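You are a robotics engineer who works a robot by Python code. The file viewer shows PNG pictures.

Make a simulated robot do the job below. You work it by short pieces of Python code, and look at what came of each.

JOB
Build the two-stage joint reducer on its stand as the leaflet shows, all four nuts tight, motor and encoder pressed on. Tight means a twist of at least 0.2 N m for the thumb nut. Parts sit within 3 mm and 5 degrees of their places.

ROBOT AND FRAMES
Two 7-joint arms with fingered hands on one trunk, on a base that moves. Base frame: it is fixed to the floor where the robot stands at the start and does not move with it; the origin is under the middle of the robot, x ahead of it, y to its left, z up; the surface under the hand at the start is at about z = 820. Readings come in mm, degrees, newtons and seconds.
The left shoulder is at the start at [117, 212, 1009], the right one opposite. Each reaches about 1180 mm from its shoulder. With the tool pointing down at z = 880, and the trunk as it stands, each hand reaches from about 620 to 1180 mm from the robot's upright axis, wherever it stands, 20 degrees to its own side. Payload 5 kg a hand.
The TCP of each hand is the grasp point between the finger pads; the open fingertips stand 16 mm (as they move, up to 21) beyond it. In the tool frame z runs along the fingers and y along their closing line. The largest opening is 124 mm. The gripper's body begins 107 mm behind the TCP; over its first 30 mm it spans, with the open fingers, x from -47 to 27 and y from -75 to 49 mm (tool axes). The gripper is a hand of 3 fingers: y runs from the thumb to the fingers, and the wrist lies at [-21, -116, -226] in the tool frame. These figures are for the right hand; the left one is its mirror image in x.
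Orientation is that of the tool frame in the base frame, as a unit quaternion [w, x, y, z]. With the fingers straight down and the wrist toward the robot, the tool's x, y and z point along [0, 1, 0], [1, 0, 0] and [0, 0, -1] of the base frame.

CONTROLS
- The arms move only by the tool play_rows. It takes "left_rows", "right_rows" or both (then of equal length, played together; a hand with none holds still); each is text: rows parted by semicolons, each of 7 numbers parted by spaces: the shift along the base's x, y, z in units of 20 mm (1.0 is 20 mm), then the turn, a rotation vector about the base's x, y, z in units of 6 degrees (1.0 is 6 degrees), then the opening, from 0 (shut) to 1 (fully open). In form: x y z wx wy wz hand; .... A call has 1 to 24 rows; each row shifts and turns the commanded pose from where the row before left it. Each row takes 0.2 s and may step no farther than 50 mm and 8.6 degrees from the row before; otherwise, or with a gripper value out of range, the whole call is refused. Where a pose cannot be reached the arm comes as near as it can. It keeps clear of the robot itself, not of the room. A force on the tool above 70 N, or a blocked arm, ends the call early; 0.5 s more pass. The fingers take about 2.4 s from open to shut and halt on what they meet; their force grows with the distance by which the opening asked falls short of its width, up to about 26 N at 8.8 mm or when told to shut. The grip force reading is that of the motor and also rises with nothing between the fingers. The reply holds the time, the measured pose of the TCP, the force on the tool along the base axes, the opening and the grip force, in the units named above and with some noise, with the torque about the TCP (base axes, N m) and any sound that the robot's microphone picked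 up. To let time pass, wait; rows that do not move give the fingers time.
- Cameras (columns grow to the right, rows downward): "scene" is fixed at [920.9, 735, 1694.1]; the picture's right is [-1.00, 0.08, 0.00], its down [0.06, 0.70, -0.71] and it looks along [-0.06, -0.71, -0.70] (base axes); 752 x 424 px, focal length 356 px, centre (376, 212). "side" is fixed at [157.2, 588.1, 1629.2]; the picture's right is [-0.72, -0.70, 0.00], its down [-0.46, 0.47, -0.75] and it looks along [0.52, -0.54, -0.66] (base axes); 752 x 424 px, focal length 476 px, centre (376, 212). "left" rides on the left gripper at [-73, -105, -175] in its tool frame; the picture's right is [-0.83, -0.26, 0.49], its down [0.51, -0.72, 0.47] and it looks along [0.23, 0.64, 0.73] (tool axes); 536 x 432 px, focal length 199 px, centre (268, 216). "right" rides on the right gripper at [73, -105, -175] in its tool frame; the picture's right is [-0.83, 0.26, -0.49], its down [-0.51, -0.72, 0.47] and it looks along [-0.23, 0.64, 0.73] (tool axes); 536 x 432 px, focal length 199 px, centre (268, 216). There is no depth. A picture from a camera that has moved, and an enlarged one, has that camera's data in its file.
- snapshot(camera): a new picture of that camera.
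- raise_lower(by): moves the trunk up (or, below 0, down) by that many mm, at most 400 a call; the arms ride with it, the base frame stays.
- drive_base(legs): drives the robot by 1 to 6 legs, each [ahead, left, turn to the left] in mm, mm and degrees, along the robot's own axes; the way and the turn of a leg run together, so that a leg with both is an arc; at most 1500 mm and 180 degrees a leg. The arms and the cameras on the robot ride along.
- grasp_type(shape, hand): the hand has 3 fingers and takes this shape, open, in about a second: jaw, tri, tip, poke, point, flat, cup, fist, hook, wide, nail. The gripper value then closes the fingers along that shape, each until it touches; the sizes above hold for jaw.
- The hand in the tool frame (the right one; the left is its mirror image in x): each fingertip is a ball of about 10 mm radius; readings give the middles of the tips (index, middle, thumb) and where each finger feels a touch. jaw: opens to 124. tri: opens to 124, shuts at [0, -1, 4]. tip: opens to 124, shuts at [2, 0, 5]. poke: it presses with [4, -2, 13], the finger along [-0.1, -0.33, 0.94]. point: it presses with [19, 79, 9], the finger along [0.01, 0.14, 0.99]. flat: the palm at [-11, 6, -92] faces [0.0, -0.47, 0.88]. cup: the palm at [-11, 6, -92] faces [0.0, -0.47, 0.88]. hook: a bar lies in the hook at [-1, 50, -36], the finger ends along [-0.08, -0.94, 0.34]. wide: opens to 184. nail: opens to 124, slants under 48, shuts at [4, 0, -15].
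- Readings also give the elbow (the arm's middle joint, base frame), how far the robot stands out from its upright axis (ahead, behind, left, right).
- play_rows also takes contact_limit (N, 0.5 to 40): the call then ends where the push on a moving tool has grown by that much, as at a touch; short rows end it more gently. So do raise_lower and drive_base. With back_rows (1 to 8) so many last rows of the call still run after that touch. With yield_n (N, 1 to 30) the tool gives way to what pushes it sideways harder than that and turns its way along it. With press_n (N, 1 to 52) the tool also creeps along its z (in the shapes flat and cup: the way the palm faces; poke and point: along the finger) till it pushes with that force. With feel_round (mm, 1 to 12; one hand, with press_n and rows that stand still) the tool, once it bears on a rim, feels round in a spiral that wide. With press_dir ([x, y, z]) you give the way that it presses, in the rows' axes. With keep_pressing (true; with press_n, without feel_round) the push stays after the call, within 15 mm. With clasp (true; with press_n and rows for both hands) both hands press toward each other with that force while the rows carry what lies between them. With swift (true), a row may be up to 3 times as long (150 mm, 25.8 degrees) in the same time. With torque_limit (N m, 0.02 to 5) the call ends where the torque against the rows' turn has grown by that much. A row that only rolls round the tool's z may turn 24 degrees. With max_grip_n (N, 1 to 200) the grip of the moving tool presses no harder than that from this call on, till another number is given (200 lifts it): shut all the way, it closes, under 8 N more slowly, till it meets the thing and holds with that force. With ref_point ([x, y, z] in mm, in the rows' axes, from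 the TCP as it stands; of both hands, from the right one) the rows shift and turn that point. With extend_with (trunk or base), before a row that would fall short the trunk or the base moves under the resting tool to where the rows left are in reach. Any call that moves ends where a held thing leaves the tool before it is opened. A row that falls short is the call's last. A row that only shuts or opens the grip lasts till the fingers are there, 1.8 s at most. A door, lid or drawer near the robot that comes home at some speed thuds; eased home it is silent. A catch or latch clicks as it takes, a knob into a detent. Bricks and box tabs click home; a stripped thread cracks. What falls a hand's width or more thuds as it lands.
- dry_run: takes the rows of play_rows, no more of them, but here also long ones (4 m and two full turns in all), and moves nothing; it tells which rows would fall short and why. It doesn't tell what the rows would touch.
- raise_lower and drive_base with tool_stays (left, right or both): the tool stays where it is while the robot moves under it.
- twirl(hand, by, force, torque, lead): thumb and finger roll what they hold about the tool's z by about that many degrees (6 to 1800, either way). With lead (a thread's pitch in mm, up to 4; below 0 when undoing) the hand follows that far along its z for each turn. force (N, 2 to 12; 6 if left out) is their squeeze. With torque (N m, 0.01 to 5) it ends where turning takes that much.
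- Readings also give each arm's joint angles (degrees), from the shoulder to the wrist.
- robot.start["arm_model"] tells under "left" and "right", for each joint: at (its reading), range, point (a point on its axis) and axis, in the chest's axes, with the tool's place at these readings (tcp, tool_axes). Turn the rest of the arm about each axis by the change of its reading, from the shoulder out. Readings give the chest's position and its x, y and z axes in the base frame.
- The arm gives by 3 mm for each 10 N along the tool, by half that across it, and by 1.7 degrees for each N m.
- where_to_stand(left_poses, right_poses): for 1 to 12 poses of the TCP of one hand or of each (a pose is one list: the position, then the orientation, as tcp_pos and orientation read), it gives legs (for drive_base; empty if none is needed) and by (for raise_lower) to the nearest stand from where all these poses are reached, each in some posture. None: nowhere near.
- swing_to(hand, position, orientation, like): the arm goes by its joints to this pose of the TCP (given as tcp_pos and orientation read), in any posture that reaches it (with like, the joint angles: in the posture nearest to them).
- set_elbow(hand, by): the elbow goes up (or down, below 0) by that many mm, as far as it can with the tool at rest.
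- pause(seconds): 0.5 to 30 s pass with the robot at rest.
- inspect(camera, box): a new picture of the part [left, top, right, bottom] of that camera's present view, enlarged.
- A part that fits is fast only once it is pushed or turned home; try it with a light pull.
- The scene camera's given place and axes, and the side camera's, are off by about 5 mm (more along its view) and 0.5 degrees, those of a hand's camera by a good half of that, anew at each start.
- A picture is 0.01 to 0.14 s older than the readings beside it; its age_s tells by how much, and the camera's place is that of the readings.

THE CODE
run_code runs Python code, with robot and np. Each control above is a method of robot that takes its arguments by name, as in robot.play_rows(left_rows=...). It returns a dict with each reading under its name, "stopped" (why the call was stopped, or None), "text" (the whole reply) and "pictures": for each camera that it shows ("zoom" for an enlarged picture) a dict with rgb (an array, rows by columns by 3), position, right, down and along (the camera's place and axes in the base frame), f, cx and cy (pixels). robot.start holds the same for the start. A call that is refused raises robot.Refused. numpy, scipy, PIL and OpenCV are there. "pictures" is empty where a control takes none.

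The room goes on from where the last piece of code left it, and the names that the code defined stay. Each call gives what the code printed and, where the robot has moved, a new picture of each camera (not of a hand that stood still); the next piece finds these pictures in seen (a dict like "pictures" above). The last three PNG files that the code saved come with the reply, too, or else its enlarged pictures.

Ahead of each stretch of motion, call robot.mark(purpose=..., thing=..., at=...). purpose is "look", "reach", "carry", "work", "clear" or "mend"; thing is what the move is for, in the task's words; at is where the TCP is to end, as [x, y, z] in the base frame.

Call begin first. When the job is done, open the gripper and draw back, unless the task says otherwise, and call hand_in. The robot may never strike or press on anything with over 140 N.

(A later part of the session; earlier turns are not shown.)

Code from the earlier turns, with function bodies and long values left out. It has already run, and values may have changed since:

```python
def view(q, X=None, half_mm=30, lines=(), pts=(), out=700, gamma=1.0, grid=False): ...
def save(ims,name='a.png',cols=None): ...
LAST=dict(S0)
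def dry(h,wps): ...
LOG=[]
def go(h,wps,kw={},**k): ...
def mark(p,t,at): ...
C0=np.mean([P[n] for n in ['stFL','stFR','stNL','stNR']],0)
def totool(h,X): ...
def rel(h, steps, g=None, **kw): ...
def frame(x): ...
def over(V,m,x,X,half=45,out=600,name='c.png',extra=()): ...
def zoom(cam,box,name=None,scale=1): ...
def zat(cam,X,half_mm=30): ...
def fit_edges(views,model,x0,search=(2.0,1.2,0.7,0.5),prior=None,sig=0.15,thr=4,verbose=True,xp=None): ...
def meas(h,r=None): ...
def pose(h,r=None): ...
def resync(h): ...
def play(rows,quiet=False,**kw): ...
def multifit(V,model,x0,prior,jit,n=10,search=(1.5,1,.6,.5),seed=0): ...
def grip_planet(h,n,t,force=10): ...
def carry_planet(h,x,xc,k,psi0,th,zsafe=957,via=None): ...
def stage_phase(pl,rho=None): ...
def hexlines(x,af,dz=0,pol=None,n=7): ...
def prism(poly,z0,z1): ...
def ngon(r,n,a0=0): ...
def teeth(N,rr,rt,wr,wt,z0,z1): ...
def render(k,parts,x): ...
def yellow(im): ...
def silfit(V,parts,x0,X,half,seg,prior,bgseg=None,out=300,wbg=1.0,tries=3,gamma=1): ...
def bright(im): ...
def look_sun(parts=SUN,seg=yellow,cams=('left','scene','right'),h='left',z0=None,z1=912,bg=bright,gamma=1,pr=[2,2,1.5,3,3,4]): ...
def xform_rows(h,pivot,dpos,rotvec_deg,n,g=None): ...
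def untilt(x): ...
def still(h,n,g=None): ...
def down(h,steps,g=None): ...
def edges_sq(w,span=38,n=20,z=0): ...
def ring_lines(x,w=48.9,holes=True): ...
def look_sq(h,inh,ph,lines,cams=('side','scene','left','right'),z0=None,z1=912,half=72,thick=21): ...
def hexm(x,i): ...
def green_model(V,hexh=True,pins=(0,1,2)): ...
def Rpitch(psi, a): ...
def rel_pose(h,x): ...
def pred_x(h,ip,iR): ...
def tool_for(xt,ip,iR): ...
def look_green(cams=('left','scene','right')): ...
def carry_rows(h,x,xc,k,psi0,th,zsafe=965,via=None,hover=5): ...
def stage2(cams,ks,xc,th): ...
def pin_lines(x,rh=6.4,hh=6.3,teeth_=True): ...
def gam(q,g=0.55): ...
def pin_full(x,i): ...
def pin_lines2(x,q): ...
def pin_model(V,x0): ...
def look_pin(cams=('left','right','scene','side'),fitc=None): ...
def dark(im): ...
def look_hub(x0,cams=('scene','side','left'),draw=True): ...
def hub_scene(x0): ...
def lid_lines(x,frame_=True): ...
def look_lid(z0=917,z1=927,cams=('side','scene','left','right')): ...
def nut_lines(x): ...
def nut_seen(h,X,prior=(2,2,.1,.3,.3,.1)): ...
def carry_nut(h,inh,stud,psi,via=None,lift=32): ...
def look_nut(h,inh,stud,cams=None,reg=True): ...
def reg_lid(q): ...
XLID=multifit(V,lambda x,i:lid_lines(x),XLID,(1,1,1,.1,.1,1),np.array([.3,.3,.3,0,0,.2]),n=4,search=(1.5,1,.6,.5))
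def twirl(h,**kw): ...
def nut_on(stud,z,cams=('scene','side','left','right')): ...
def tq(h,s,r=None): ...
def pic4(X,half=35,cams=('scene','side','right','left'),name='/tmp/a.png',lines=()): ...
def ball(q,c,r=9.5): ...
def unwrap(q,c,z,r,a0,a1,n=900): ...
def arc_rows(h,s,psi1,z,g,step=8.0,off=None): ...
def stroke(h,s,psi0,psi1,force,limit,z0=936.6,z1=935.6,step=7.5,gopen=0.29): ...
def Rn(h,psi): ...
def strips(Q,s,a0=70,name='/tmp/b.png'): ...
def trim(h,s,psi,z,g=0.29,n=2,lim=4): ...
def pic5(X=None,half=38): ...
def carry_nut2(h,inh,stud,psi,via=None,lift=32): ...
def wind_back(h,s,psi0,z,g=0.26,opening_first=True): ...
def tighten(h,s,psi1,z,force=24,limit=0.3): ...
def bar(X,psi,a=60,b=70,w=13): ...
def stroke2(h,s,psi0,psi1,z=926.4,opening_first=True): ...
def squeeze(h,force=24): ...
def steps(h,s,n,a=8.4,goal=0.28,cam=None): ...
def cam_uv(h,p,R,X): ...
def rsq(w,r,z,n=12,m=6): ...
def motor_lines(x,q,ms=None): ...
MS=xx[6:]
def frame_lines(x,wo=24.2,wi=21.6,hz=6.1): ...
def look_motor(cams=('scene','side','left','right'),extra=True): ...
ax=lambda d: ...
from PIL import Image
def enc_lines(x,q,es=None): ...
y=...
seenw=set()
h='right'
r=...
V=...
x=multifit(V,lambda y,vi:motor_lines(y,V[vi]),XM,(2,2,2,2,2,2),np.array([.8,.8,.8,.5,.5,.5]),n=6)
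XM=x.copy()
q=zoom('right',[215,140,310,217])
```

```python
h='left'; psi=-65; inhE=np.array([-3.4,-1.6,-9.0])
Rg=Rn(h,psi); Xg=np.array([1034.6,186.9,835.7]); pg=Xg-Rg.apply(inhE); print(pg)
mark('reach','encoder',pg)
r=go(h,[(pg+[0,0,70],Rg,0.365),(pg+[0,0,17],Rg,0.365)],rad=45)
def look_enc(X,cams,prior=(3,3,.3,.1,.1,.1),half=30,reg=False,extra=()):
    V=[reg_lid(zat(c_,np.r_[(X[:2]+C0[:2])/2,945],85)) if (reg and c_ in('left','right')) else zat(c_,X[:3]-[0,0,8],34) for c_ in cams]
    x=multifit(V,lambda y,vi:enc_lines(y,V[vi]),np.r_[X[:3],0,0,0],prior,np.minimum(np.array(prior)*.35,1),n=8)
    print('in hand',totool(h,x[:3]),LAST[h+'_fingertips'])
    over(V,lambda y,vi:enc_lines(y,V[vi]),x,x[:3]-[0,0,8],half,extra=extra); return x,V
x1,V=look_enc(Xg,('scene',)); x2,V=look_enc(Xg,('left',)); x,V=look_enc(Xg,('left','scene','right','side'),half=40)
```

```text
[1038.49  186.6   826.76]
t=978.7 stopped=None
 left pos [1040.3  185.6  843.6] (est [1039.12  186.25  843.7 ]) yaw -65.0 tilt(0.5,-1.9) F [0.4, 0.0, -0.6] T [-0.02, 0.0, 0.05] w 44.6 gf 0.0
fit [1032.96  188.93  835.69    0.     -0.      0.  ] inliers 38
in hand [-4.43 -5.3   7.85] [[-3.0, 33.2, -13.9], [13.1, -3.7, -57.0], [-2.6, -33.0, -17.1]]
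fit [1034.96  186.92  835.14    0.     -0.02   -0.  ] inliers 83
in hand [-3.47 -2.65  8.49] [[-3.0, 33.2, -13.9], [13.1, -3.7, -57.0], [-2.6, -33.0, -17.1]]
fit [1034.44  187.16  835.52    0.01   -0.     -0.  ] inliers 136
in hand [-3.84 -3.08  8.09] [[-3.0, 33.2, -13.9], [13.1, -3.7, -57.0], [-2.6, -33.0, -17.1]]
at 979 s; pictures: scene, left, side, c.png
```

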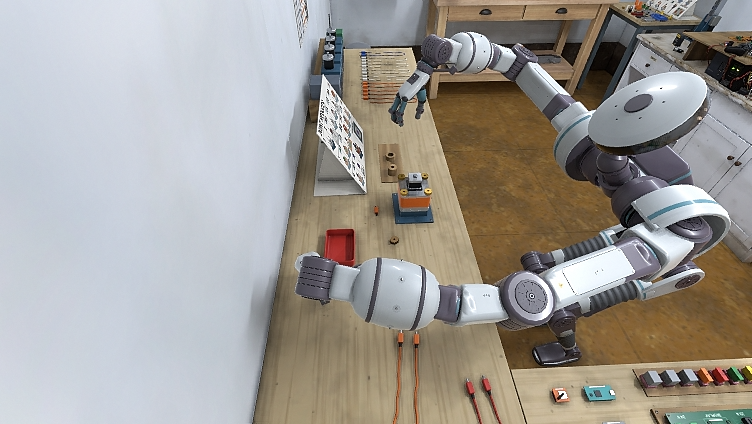

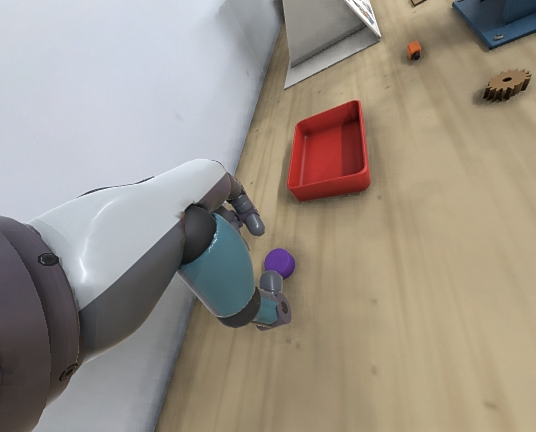

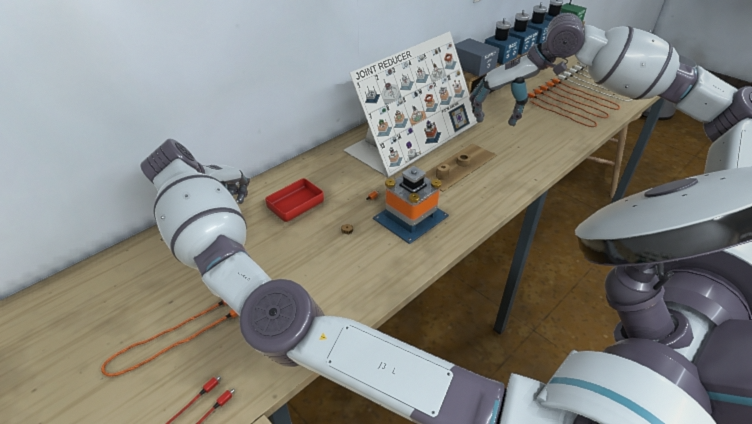

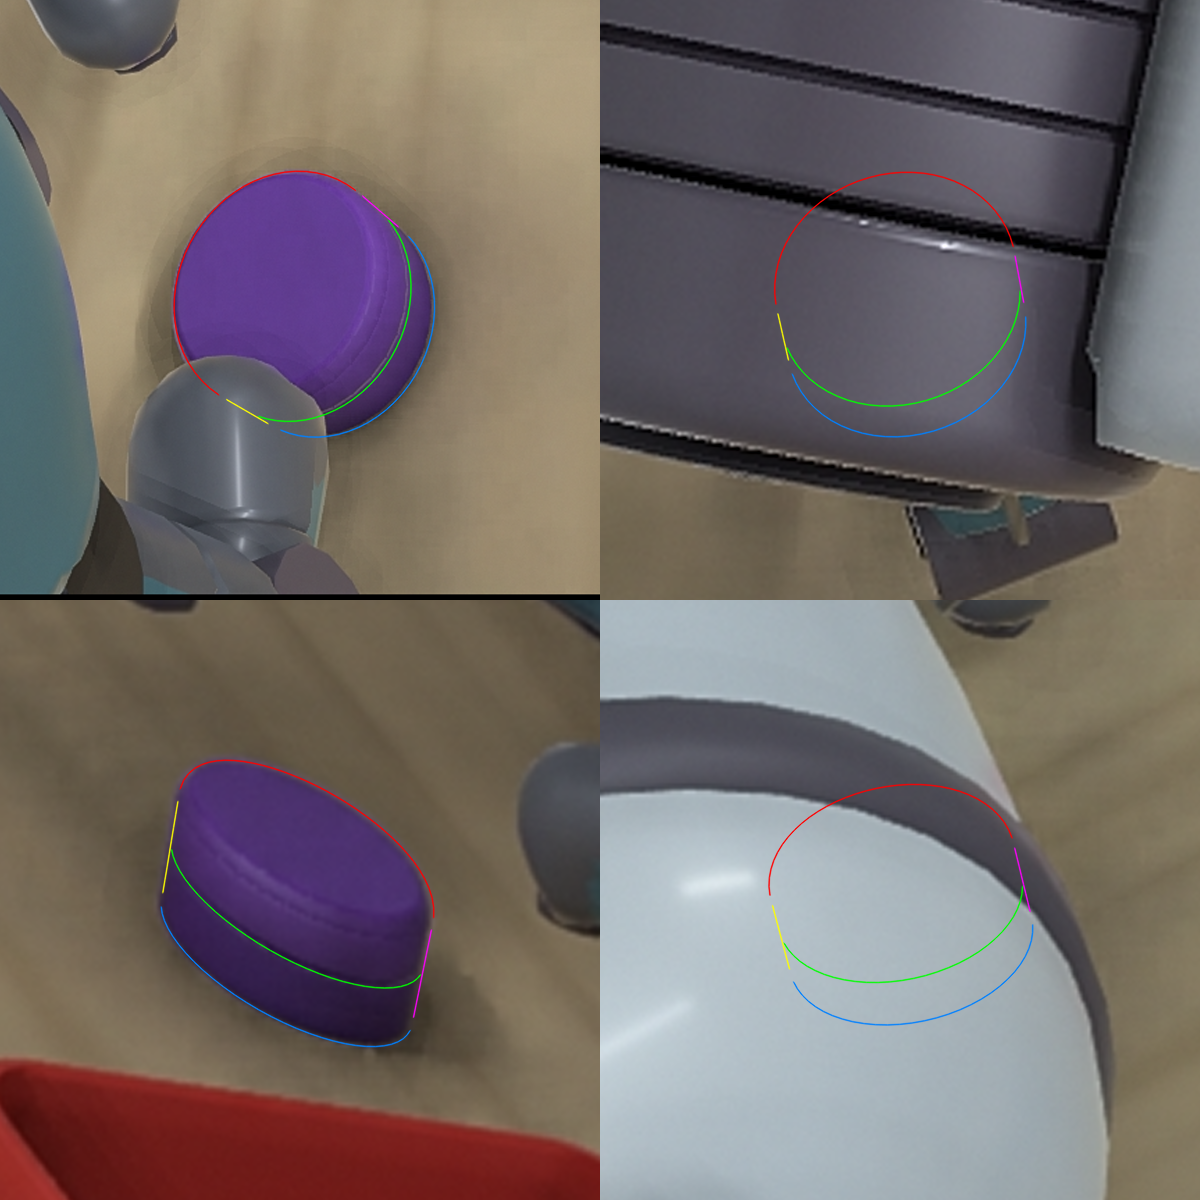

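```python
r=rel(h,[(0,0,-4.5),(0,0,-4.5),(0,0,-4.5),(0,0,-4.0)],contact_limit=4)
x,V=look_enc(np.array([1034.9,186.9,835.4]),('left',))
pm,Rm=meas(h); print('vs measured',Rm.inv().apply(x[:3]-pm))
save([view(zat(c,x[:3],50),x[:3],45,[],out=700) for c in('left','right')],'/tmp/c.png',2)
```

```text
t=980.0 stopped=None
 left pos [1040.1  185.8  827.4] (est [1039.47  186.09  826.62]) yaw -65.2 tilt(0.4,-2.0) F [-0.3, 0.6, -0.7] T [0.0, 0.03, 0.01] w 44.6 gf 0.0
fit [1035.89  186.55  835.8    -0.01    0.01    0.  ] inliers 79
in hand [-3.1  -1.61 -9.22] [[-3.0, 33.2, -13.9], [13.1, -3.7, -57.0], [-2.6, -33.0, -17.1]]
vs measured [-3.57 -2.16 -8.45]
at 980 s; pictures: scene, left, side, c.png, c.png
```

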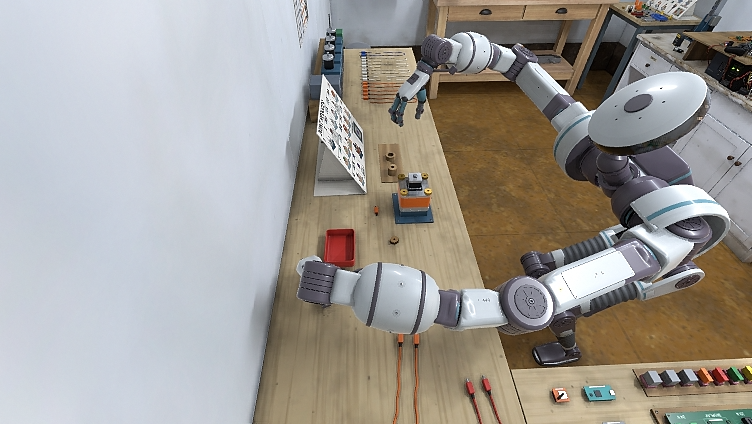

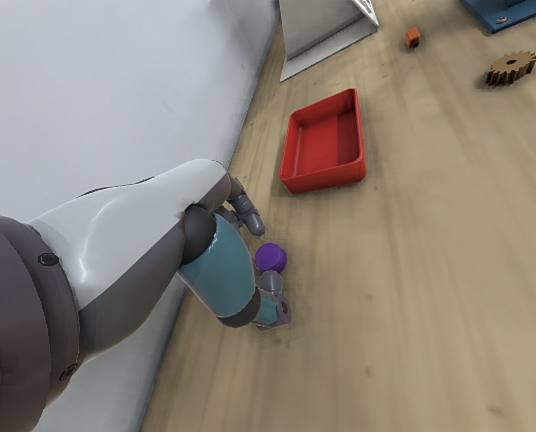

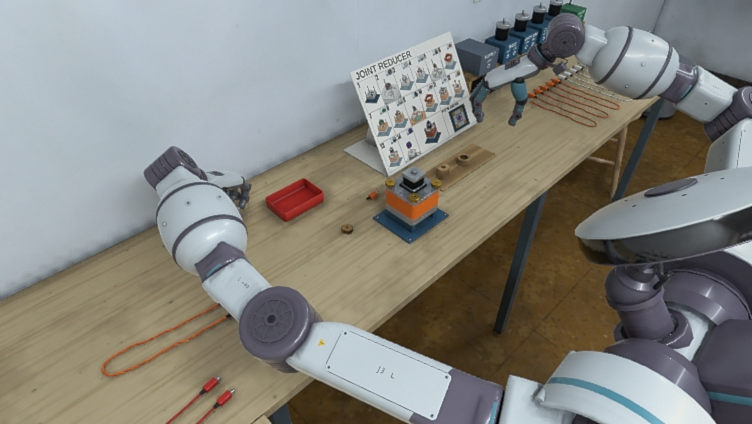

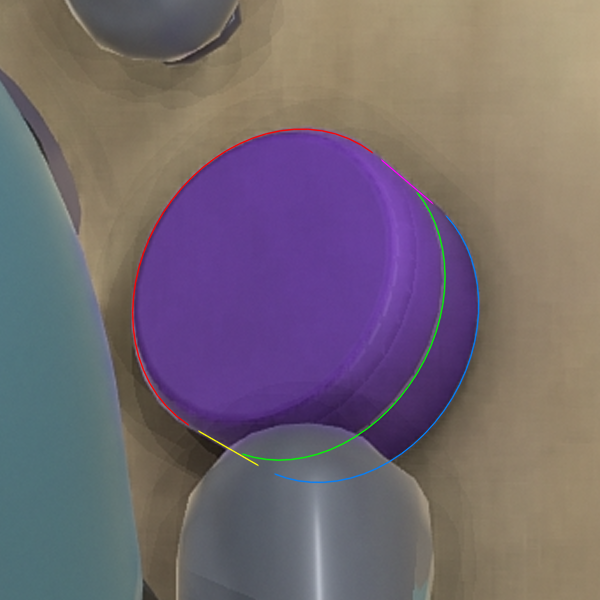

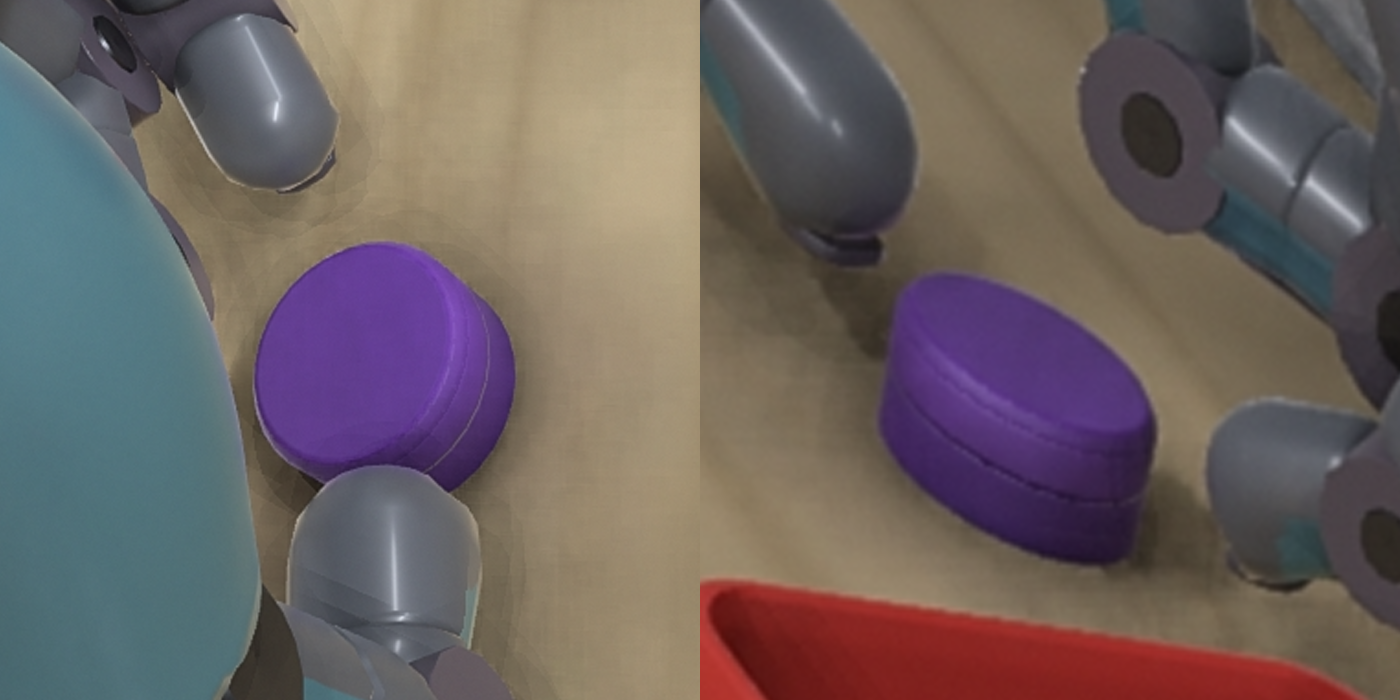

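```python
r=play({h:still(h,2,0.0)},max_grip_n=16)
print(LAST[h+'_fingertips'])
x,V=look_enc(np.array([1035.5,186.7,835.7]),('left',))
save([view(zat(c,x[:3],50),x[:3],35,[],out=700) for c in('left','right')],'/tmp/c.png',2)
```

```text
t=982.1 stopped=None
 left pos [1038.8  185.1  827.8] (est [1039.23  185.75  827.04]) yaw -65.1 tilt(0.5,-1.9) F [0.7, 0.0, 1.9] T [0.05, 0.01, 0.0] w 21.2 gf 15.7
  left_mean force: [0.02, 0.12, 0.57]
  left_touch: [[-0.5, 13.8, -5.7], None, [-1.2, -18.2, -4.6]]
[[-4.9, 20.2, -12.6], [12.9, -4.2, -67.1], [-3.4, -24.9, -15.3]]
fit [1035.64  187.04  835.63   -0.01   -0.01    0.  ] inliers 78
in hand [-2.76 -2.39 -8.67] [[-4.9, 20.2, -12.6], [12.9, -4.2, -67.1], [-3.4, -24.9, -15.3]]
at 982 s; pictures: scene, left, side, c.png, c.png
```

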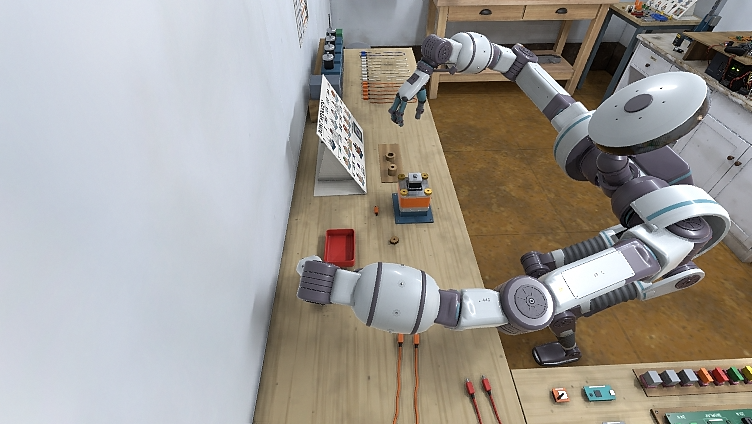

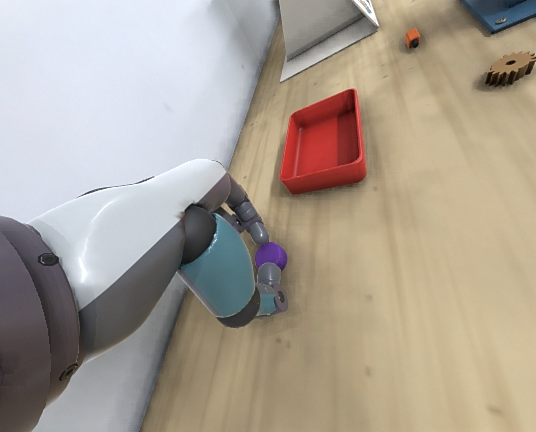

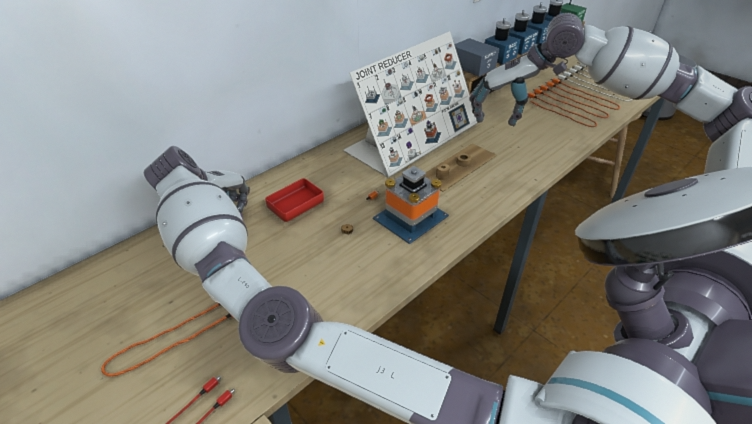

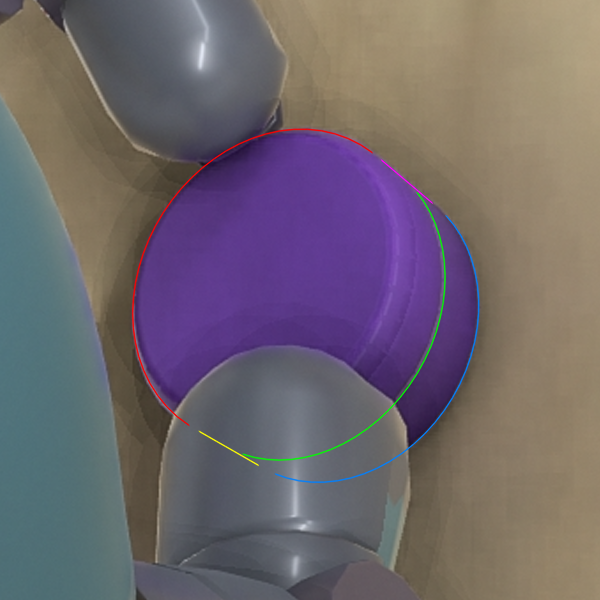

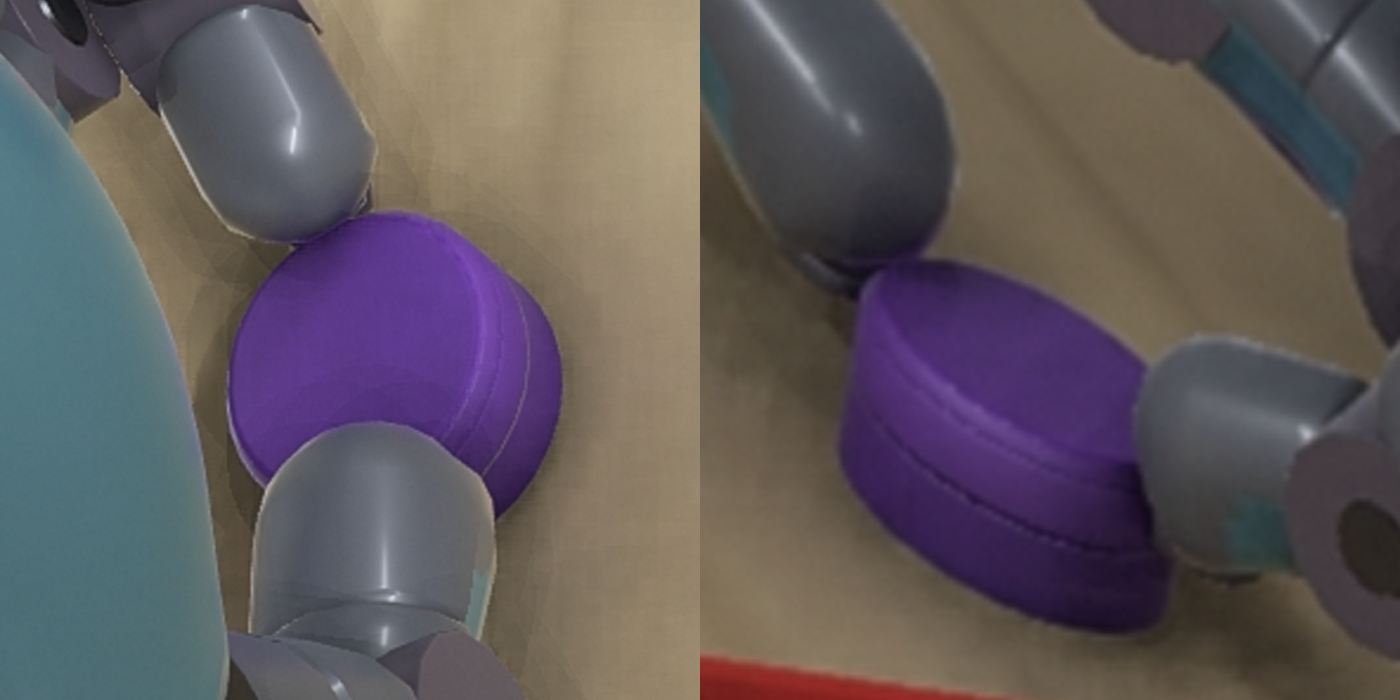

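```python
inhE=np.array([-3.0,-2.4,-8.5]); psi2=-42
STUB=np.array([723.3,-130.9,968.3]); Rp=Rn(h,psi2)
pP=np.r_[STUB[:2],961.4+16]-Rp.apply(inhE); print(pP)
mark('carry','encoder',pP)
r=rel(h,[(0,0,5),(0,0,8),(0,0,8),(0,0,8)])
p,R=pose(h)
x,V=look_enc(p+R.apply(inhE),('left','right'),prior=(2,2,2,4,4,.1))
print(LAST[h+'_fingertips'])
```

```text
[ 727.31 -130.47  968.99]
t=983.3 stopped=None
 left pos [1037.2  185.1  855.6] (est [1038.52  185.52  855.88]) yaw -65.3 tilt(0.4,-2.0) F [0.2, 0.1, -0.3] T [-0.01, -0.02, -0.02] w 21.0 gf 16.4
  left_touch: [[0.0, 13.8, -5.2], None, [0.5, -18.0, -4.5]]
fit [1033.35  186.55  863.45   -0.51   -1.22   -0.  ] inliers 93
in hand [-4.31 -2.84 -7.64] [[-4.9, 20.2, -12.6], [12.4, -3.8, -70.6], [-3.4, -24.9, -15.3]]
[[-4.9, 20.2, -12.6], [12.4, -3.8, -70.6], [-3.4, -24.9, -15.3]]
at 983 s; pictures: scene, left, side, c.png
```

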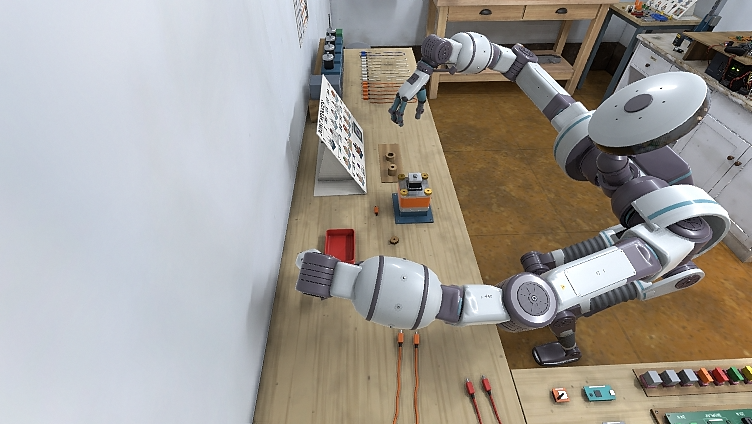

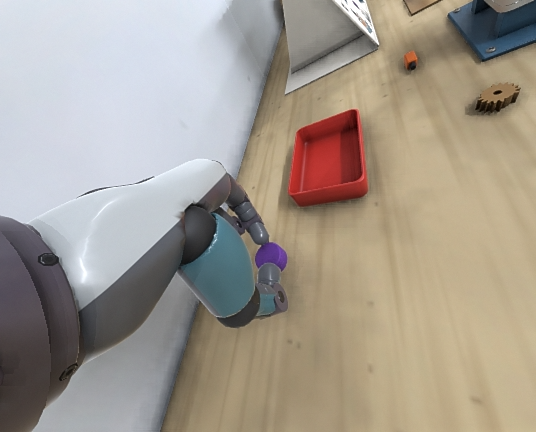

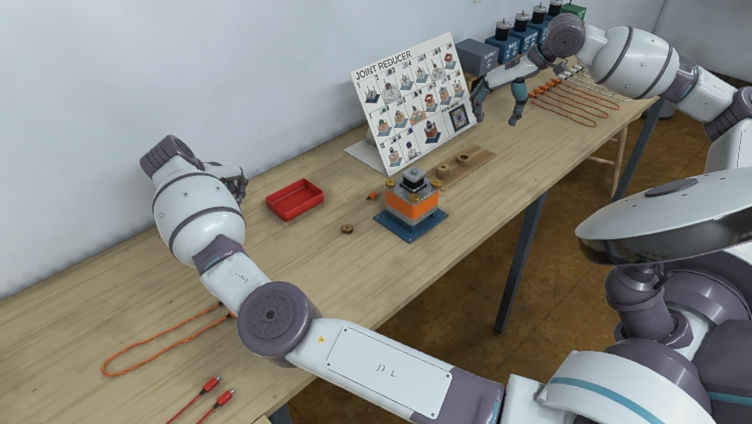

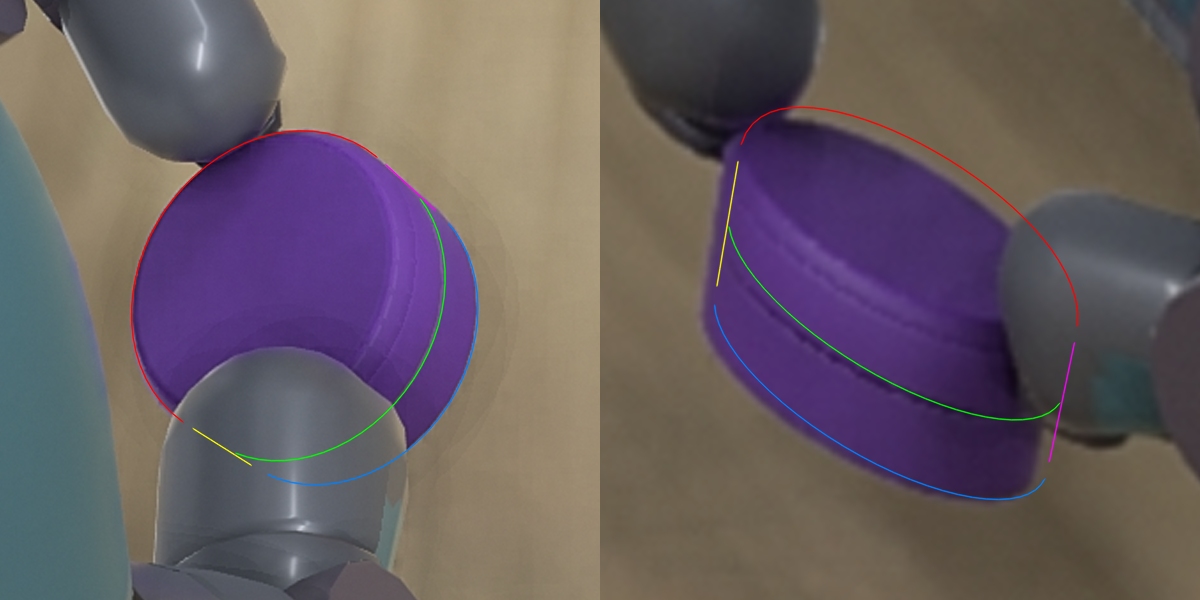

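```python
r=go(h,[((1015,160,935),Rn(h,-63)),(pP+[45,45,38],Rp),(pP+[0,0,30],Rp),(pP+[0,0,13],Rp)],rad=60,vmax=38)
print(LAST[h+'_fingertips'])
def reg_mot(q):
    base=motor_lines(XM,q)[:-1]+lid_lines(XLID); d=fit_edges([q],lambda x,vi:[(l-x,w) for l,w in base],[0,0,0],search=(2.5,1.2,.6,.5),prior=[2,2,2],verbose=False)
    print('reg',q['cam'],d,fit_edges.inl); k=dict(q); k['position']=q['position']+d; return k
def look_enc2(cams=('scene','side','left','right'),X=None):
    p,R=pose(h); X=p+R.apply(inhE) if X is None else X
    V=[reg_mot(zat(c_,np.r_[STUB[:2],952],75 if c_ in('left','right') else 60)) for c_ in cams]
    x=multifit(V,lambda y,vi:enc_lines(y,V[vi]),np.r_[X,0,0,0],(2,2,2,3,3,.1),np.array([.9,.9,.9,1,1,0]),n=10)
    b=x[:3]+frame(x).apply([0,0,-16]); print('bottom',b,'to stub',STUB[:2]-b[:2],'in hand',totool(h,x[:3]))
    over(V,lambda y,vi:enc_lines(y,V[vi])+motor_lines(XM,V[vi]),x,x[:3]-[0,0,16],36); return x,V
x,V=look_enc2()
```

```text
t=987.0 stopped=None
 left pos [ 728.3 -130.8  977.9] (est [ 728.3 -130.8  977.9]) yaw -42.2 tilt(1.3,-0.9) F [-0.6, 0.1, 0.8] T [0.02, 0.03, 0.0] w 20.7 gf 15.8
  left_touch: [[0.5, 14.3, -5.3], None, [-0.5, -18.1, -5.2]]
[[-4.9, 20.2, -12.6], [12.4, -3.8, -70.6], [-3.4, -24.9, -15.3]]
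reg scene [0.51 1.39 1.25] 153
reg side [-2.    2.45  2.3 ] 104
reg left [ 0.32  0.44 -0.81] 106
reg right [-1.14 -2.95  2.01] 136
fit [ 723.44 -130.27  986.93   -2.15   -0.76   -0.  ] inliers 188
bottom [ 724.04 -130.06  970.94] to stub [-0.74 -0.84] in hand [-2.84 -3.7  -9.14]
at 987 s; pictures: scene, left, side, c.png
```

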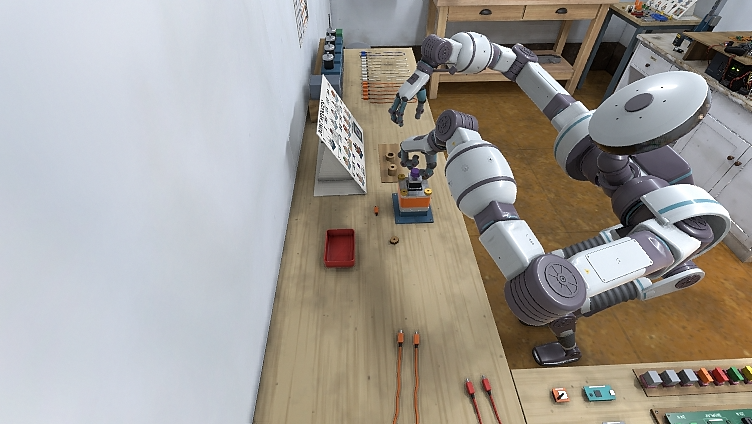

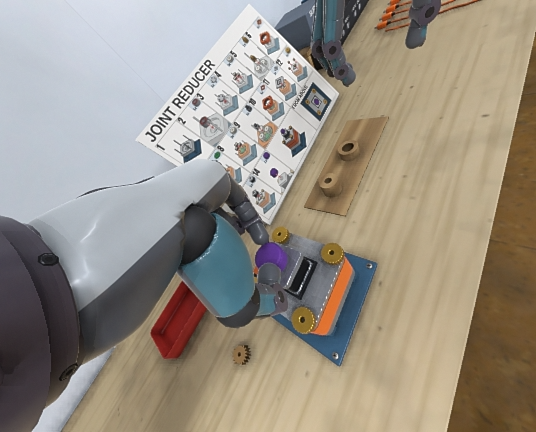

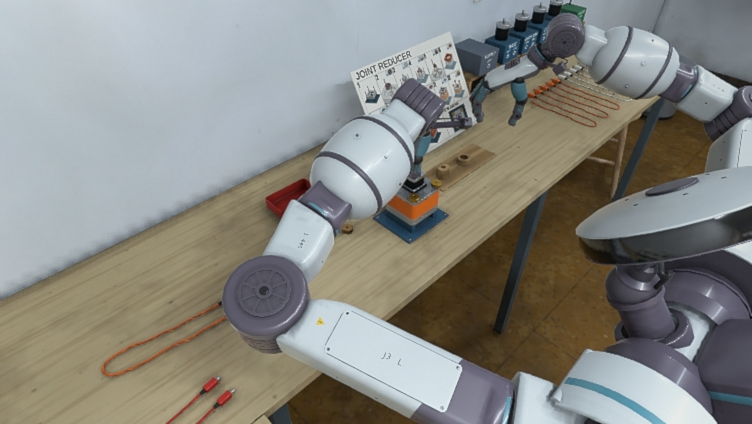

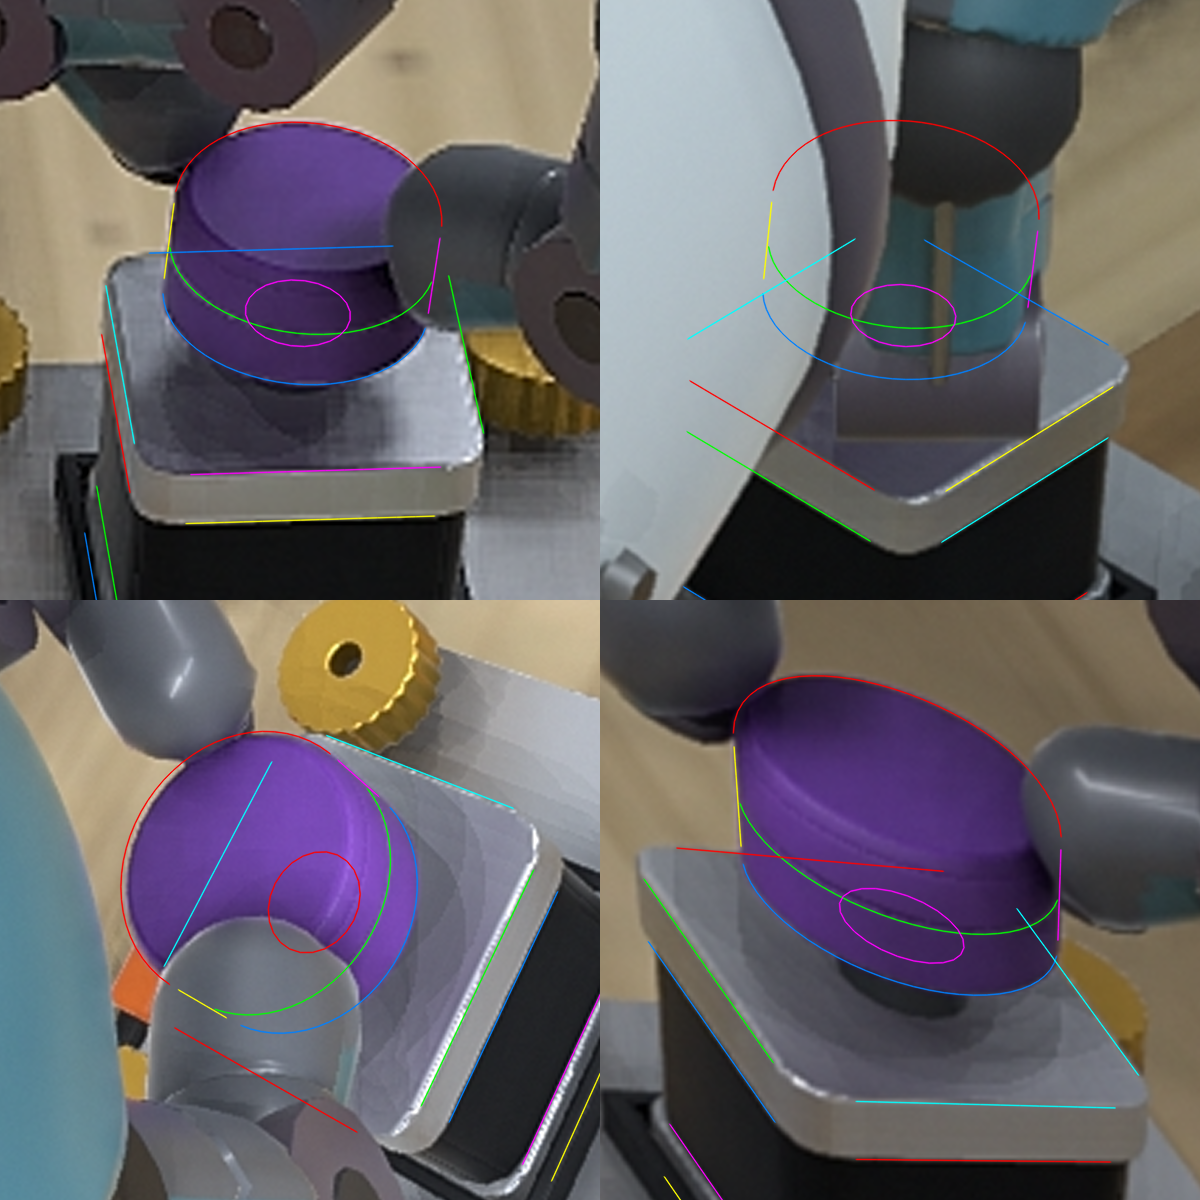

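```python
r=rel(h,[(-0.6,-0.8,-0.5),(0,0,-1.5)],contact_limit=3)
x,V=look_enc2(('scene','left','right'))
```

```text
t=987.5 stopped=None
 left pos [ 728.3 -131.1  978.3] (est [ 727.91 -131.43  976.74]) yaw -42.2 tilt(1.3,-1.0) F [0.3, 0.7, -0.4] T [0.0, -0.02, -0.03] w 20.7 gf 16.2
  left_touch: [[-0.1, 13.9, -5.4], None, [0.4, -18.6, -5.2]]
reg scene [0.7  2.13 1.93] 146
reg left [-1.11 -0.58 -0.05] 96
reg right [-1.13 -3.17  2.09] 145
fit [ 722.45 -131.59  986.59   -1.57   -0.94    0.  ] inliers 173
bottom [ 722.89 -131.33  970.59] to stub [0.41 0.43] in hand [-3.76 -3.65 -9.96]
at 988 s; pictures: scene, side, c.png
```

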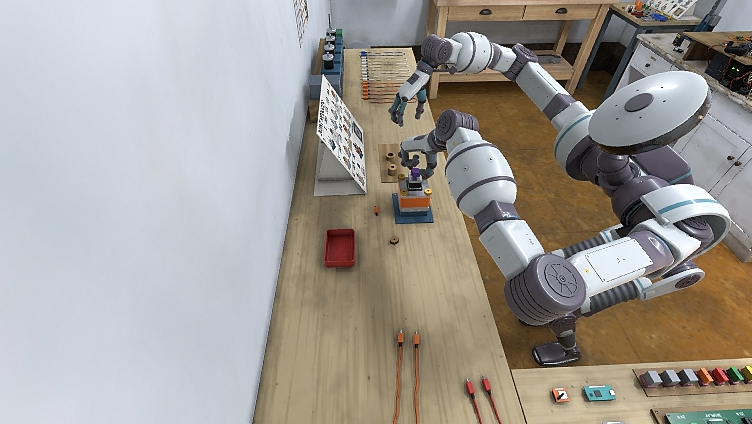

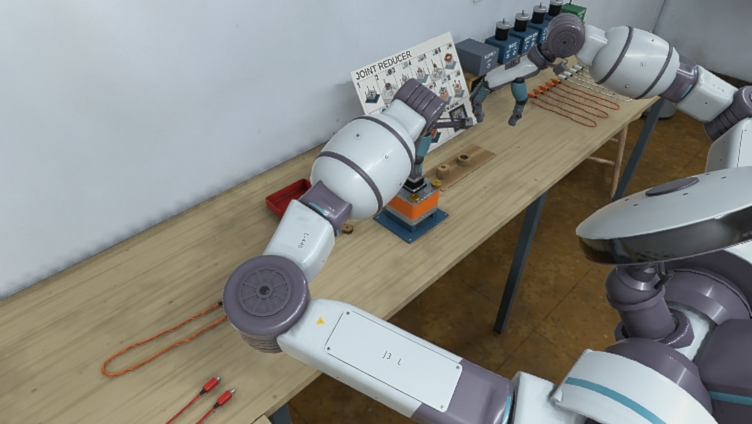

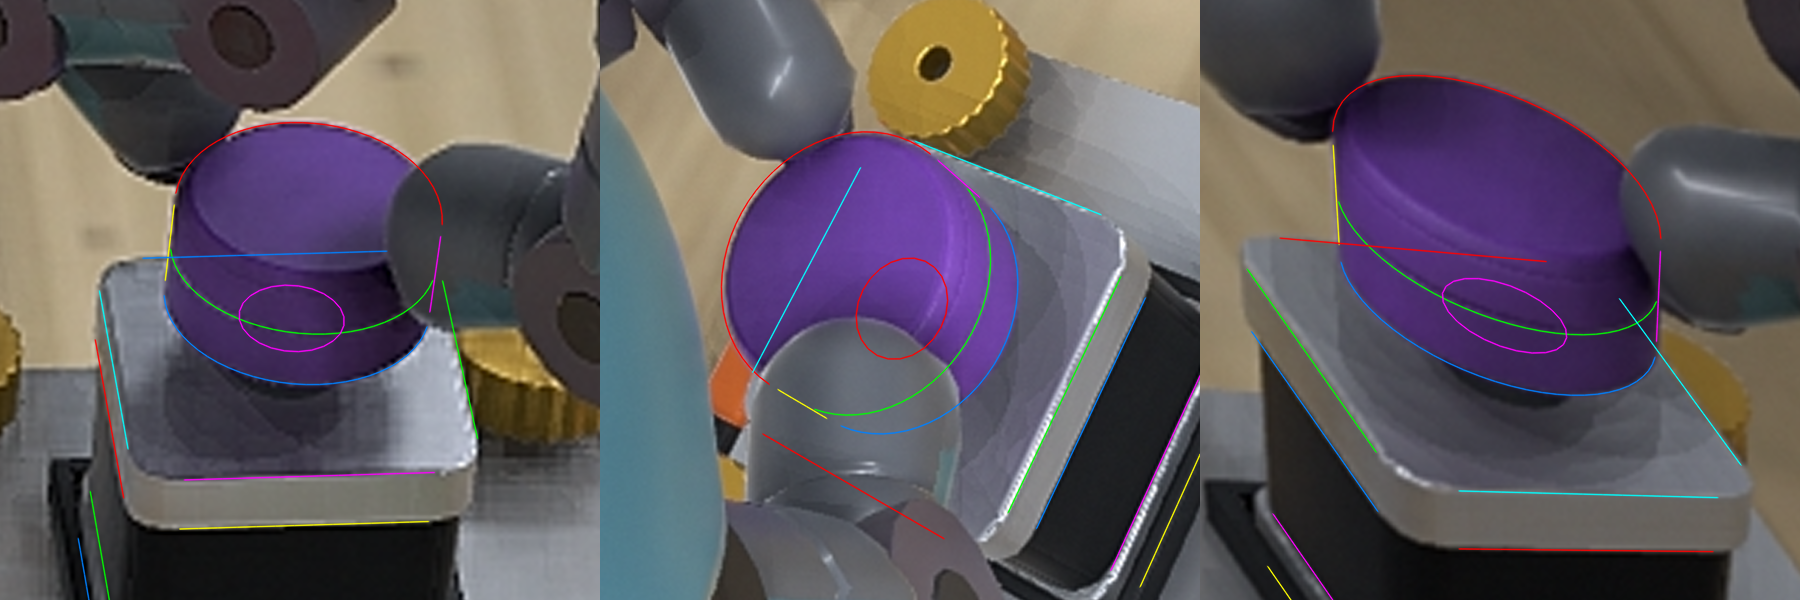

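```python
r=rel(h,[(0.3,0.3,-1.0)]+[(0,0,-1.5)]*6+[(0,0,-0.8)],contact_limit=3)
x,V=look_enc2(('scene','left','right'))
```

```text
t=989.1 stopped=stopped in row 5 (left hand): the force on the tool changed by as much as was asked; the commanded pose now lies on the row's line, as far along as the tool got
 left pos [ 726.3 -131.8  973.7] (est [ 726.3 -131.8  973.7]) yaw -42.2 tilt(1.3,-1.0) F [0.7, -0.6, 0.5] T [0.01, -0.01, 0.01] w 21.0 gf 16.6
  left_touch: [[0.0, 13.7, -4.9], None, [-0.6, -17.8, -5.5]]
  stopped in row 5 (left hand): the force on the tool changed by as much as was asked; the commanded pose now lies on the row's line, as far along as the tool got
reg scene [0.75 2.4  2.18] 151
reg left [-0.28  0.65 -0.28] 103
reg right [-1.15 -3.1   2.08] 142
fit [ 722.08 -131.09  982.91   -3.23   -1.24   -0.  ] inliers 168
bottom [ 722.98 -130.75  966.94] to stub [ 0.32 -0.15] in hand [-2.29 -3.33 -9.32]
at 989 s; pictures: scene, left, side, c.png
```

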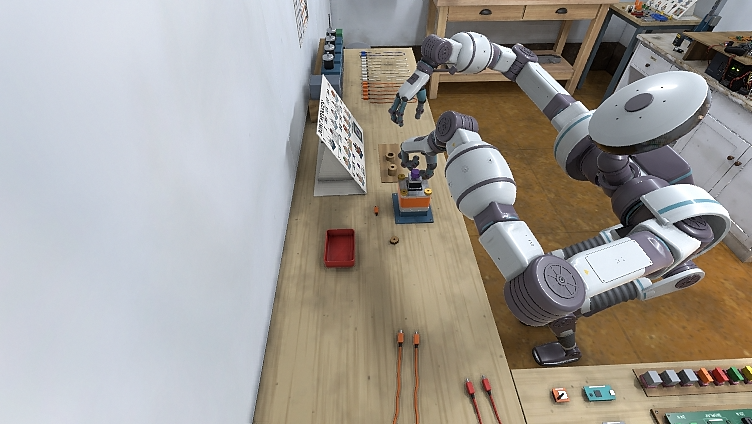

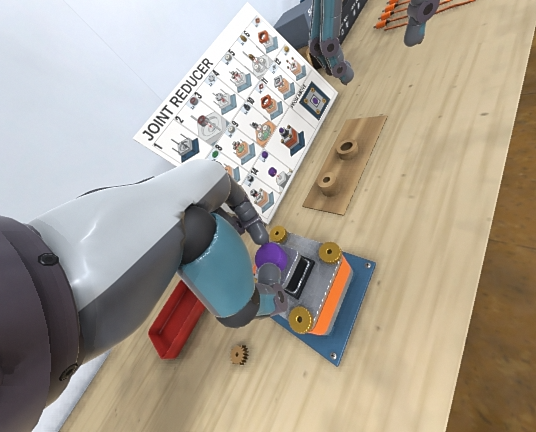

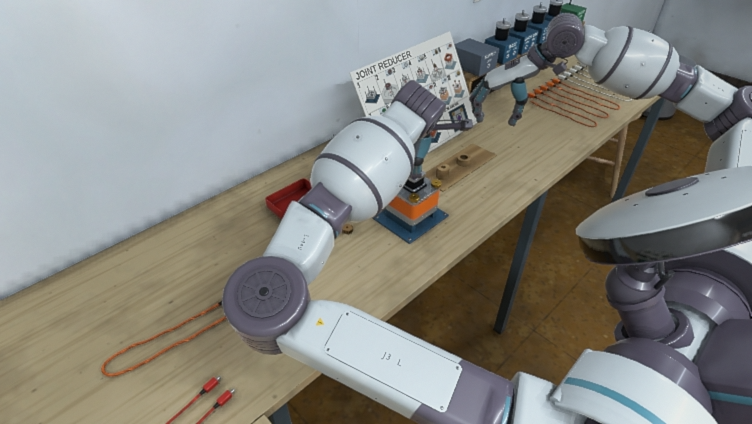

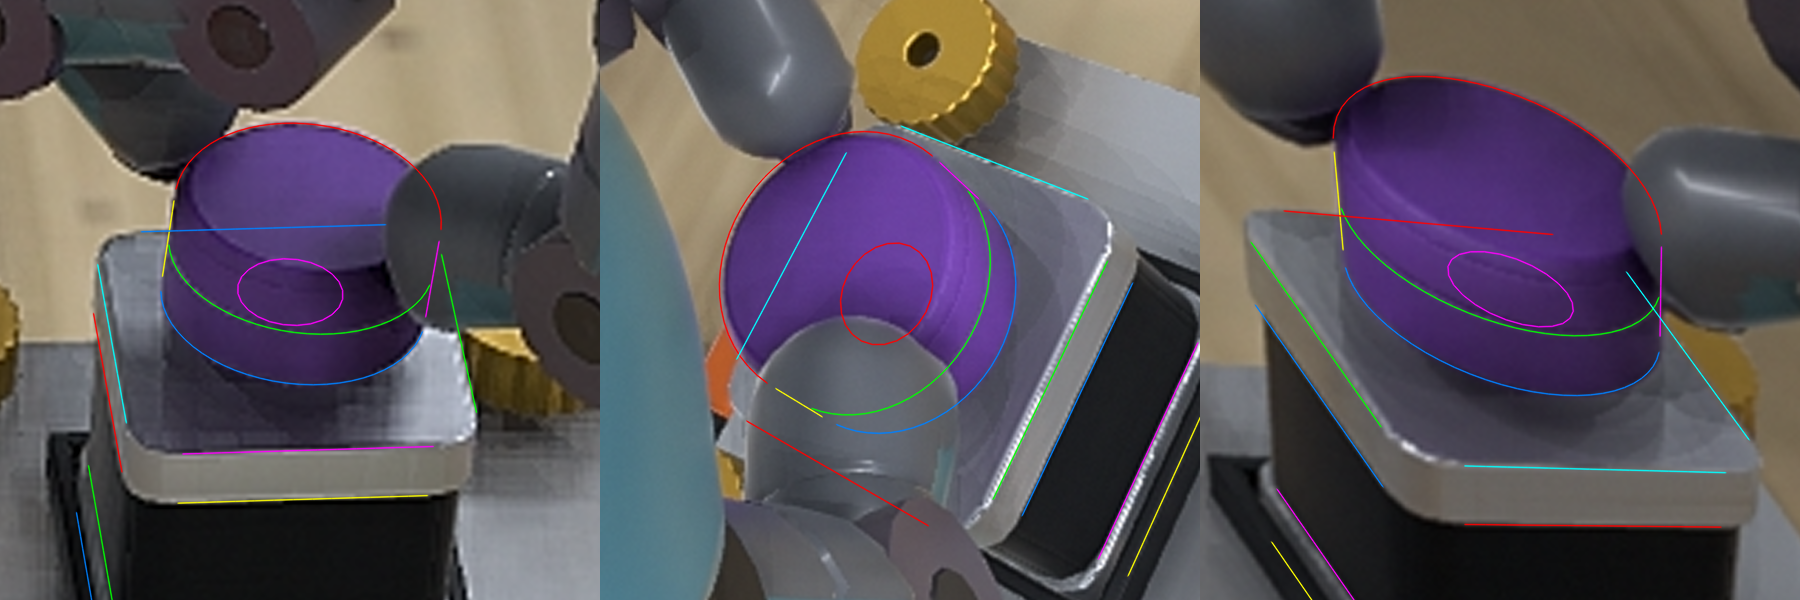

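```python
mark('work','encoder',pose(h)[0]+[1,0.2,-5.5])
r=rel(h,[(1.0,0.2,0),(0,0,-1.2),(0,0,-1.2),(0,0,-1.2),(0,0,-1.2),(0,0,-1.2),(0,0,-1.0)],contact_limit=6)
x,V=look_enc2(('scene','left','right'))
```

```text
t=990.6 stopped=None
 left pos [ 728.3 -130.3  969.9] (est [ 727.65 -131.15  967.82]) yaw -42.2 tilt(1.3,-1.0) F [0.7, -1.4, 2.7] T [0.05, 0.01, 0.02] w 21.2 gf 15.5
  left_touch: [[-0.2, 14.4, -4.6], None, [0.3, -18.0, -5.5]]
reg scene [0.51 1.25 1.14] 144
reg left [-0.27  0.1  -0.83] 107
reg right [-1.18 -3.32  2.2 ] 130
fit [ 722.84 -130.78  978.88   -1.87   -0.67   -0.  ] inliers 154
bottom [ 723.36 -130.59  962.89] to stub [-0.06 -0.31] in hand [ -2.94  -3.48 -11.18]
at 991 s; pictures: scene, left, side, c.png
```

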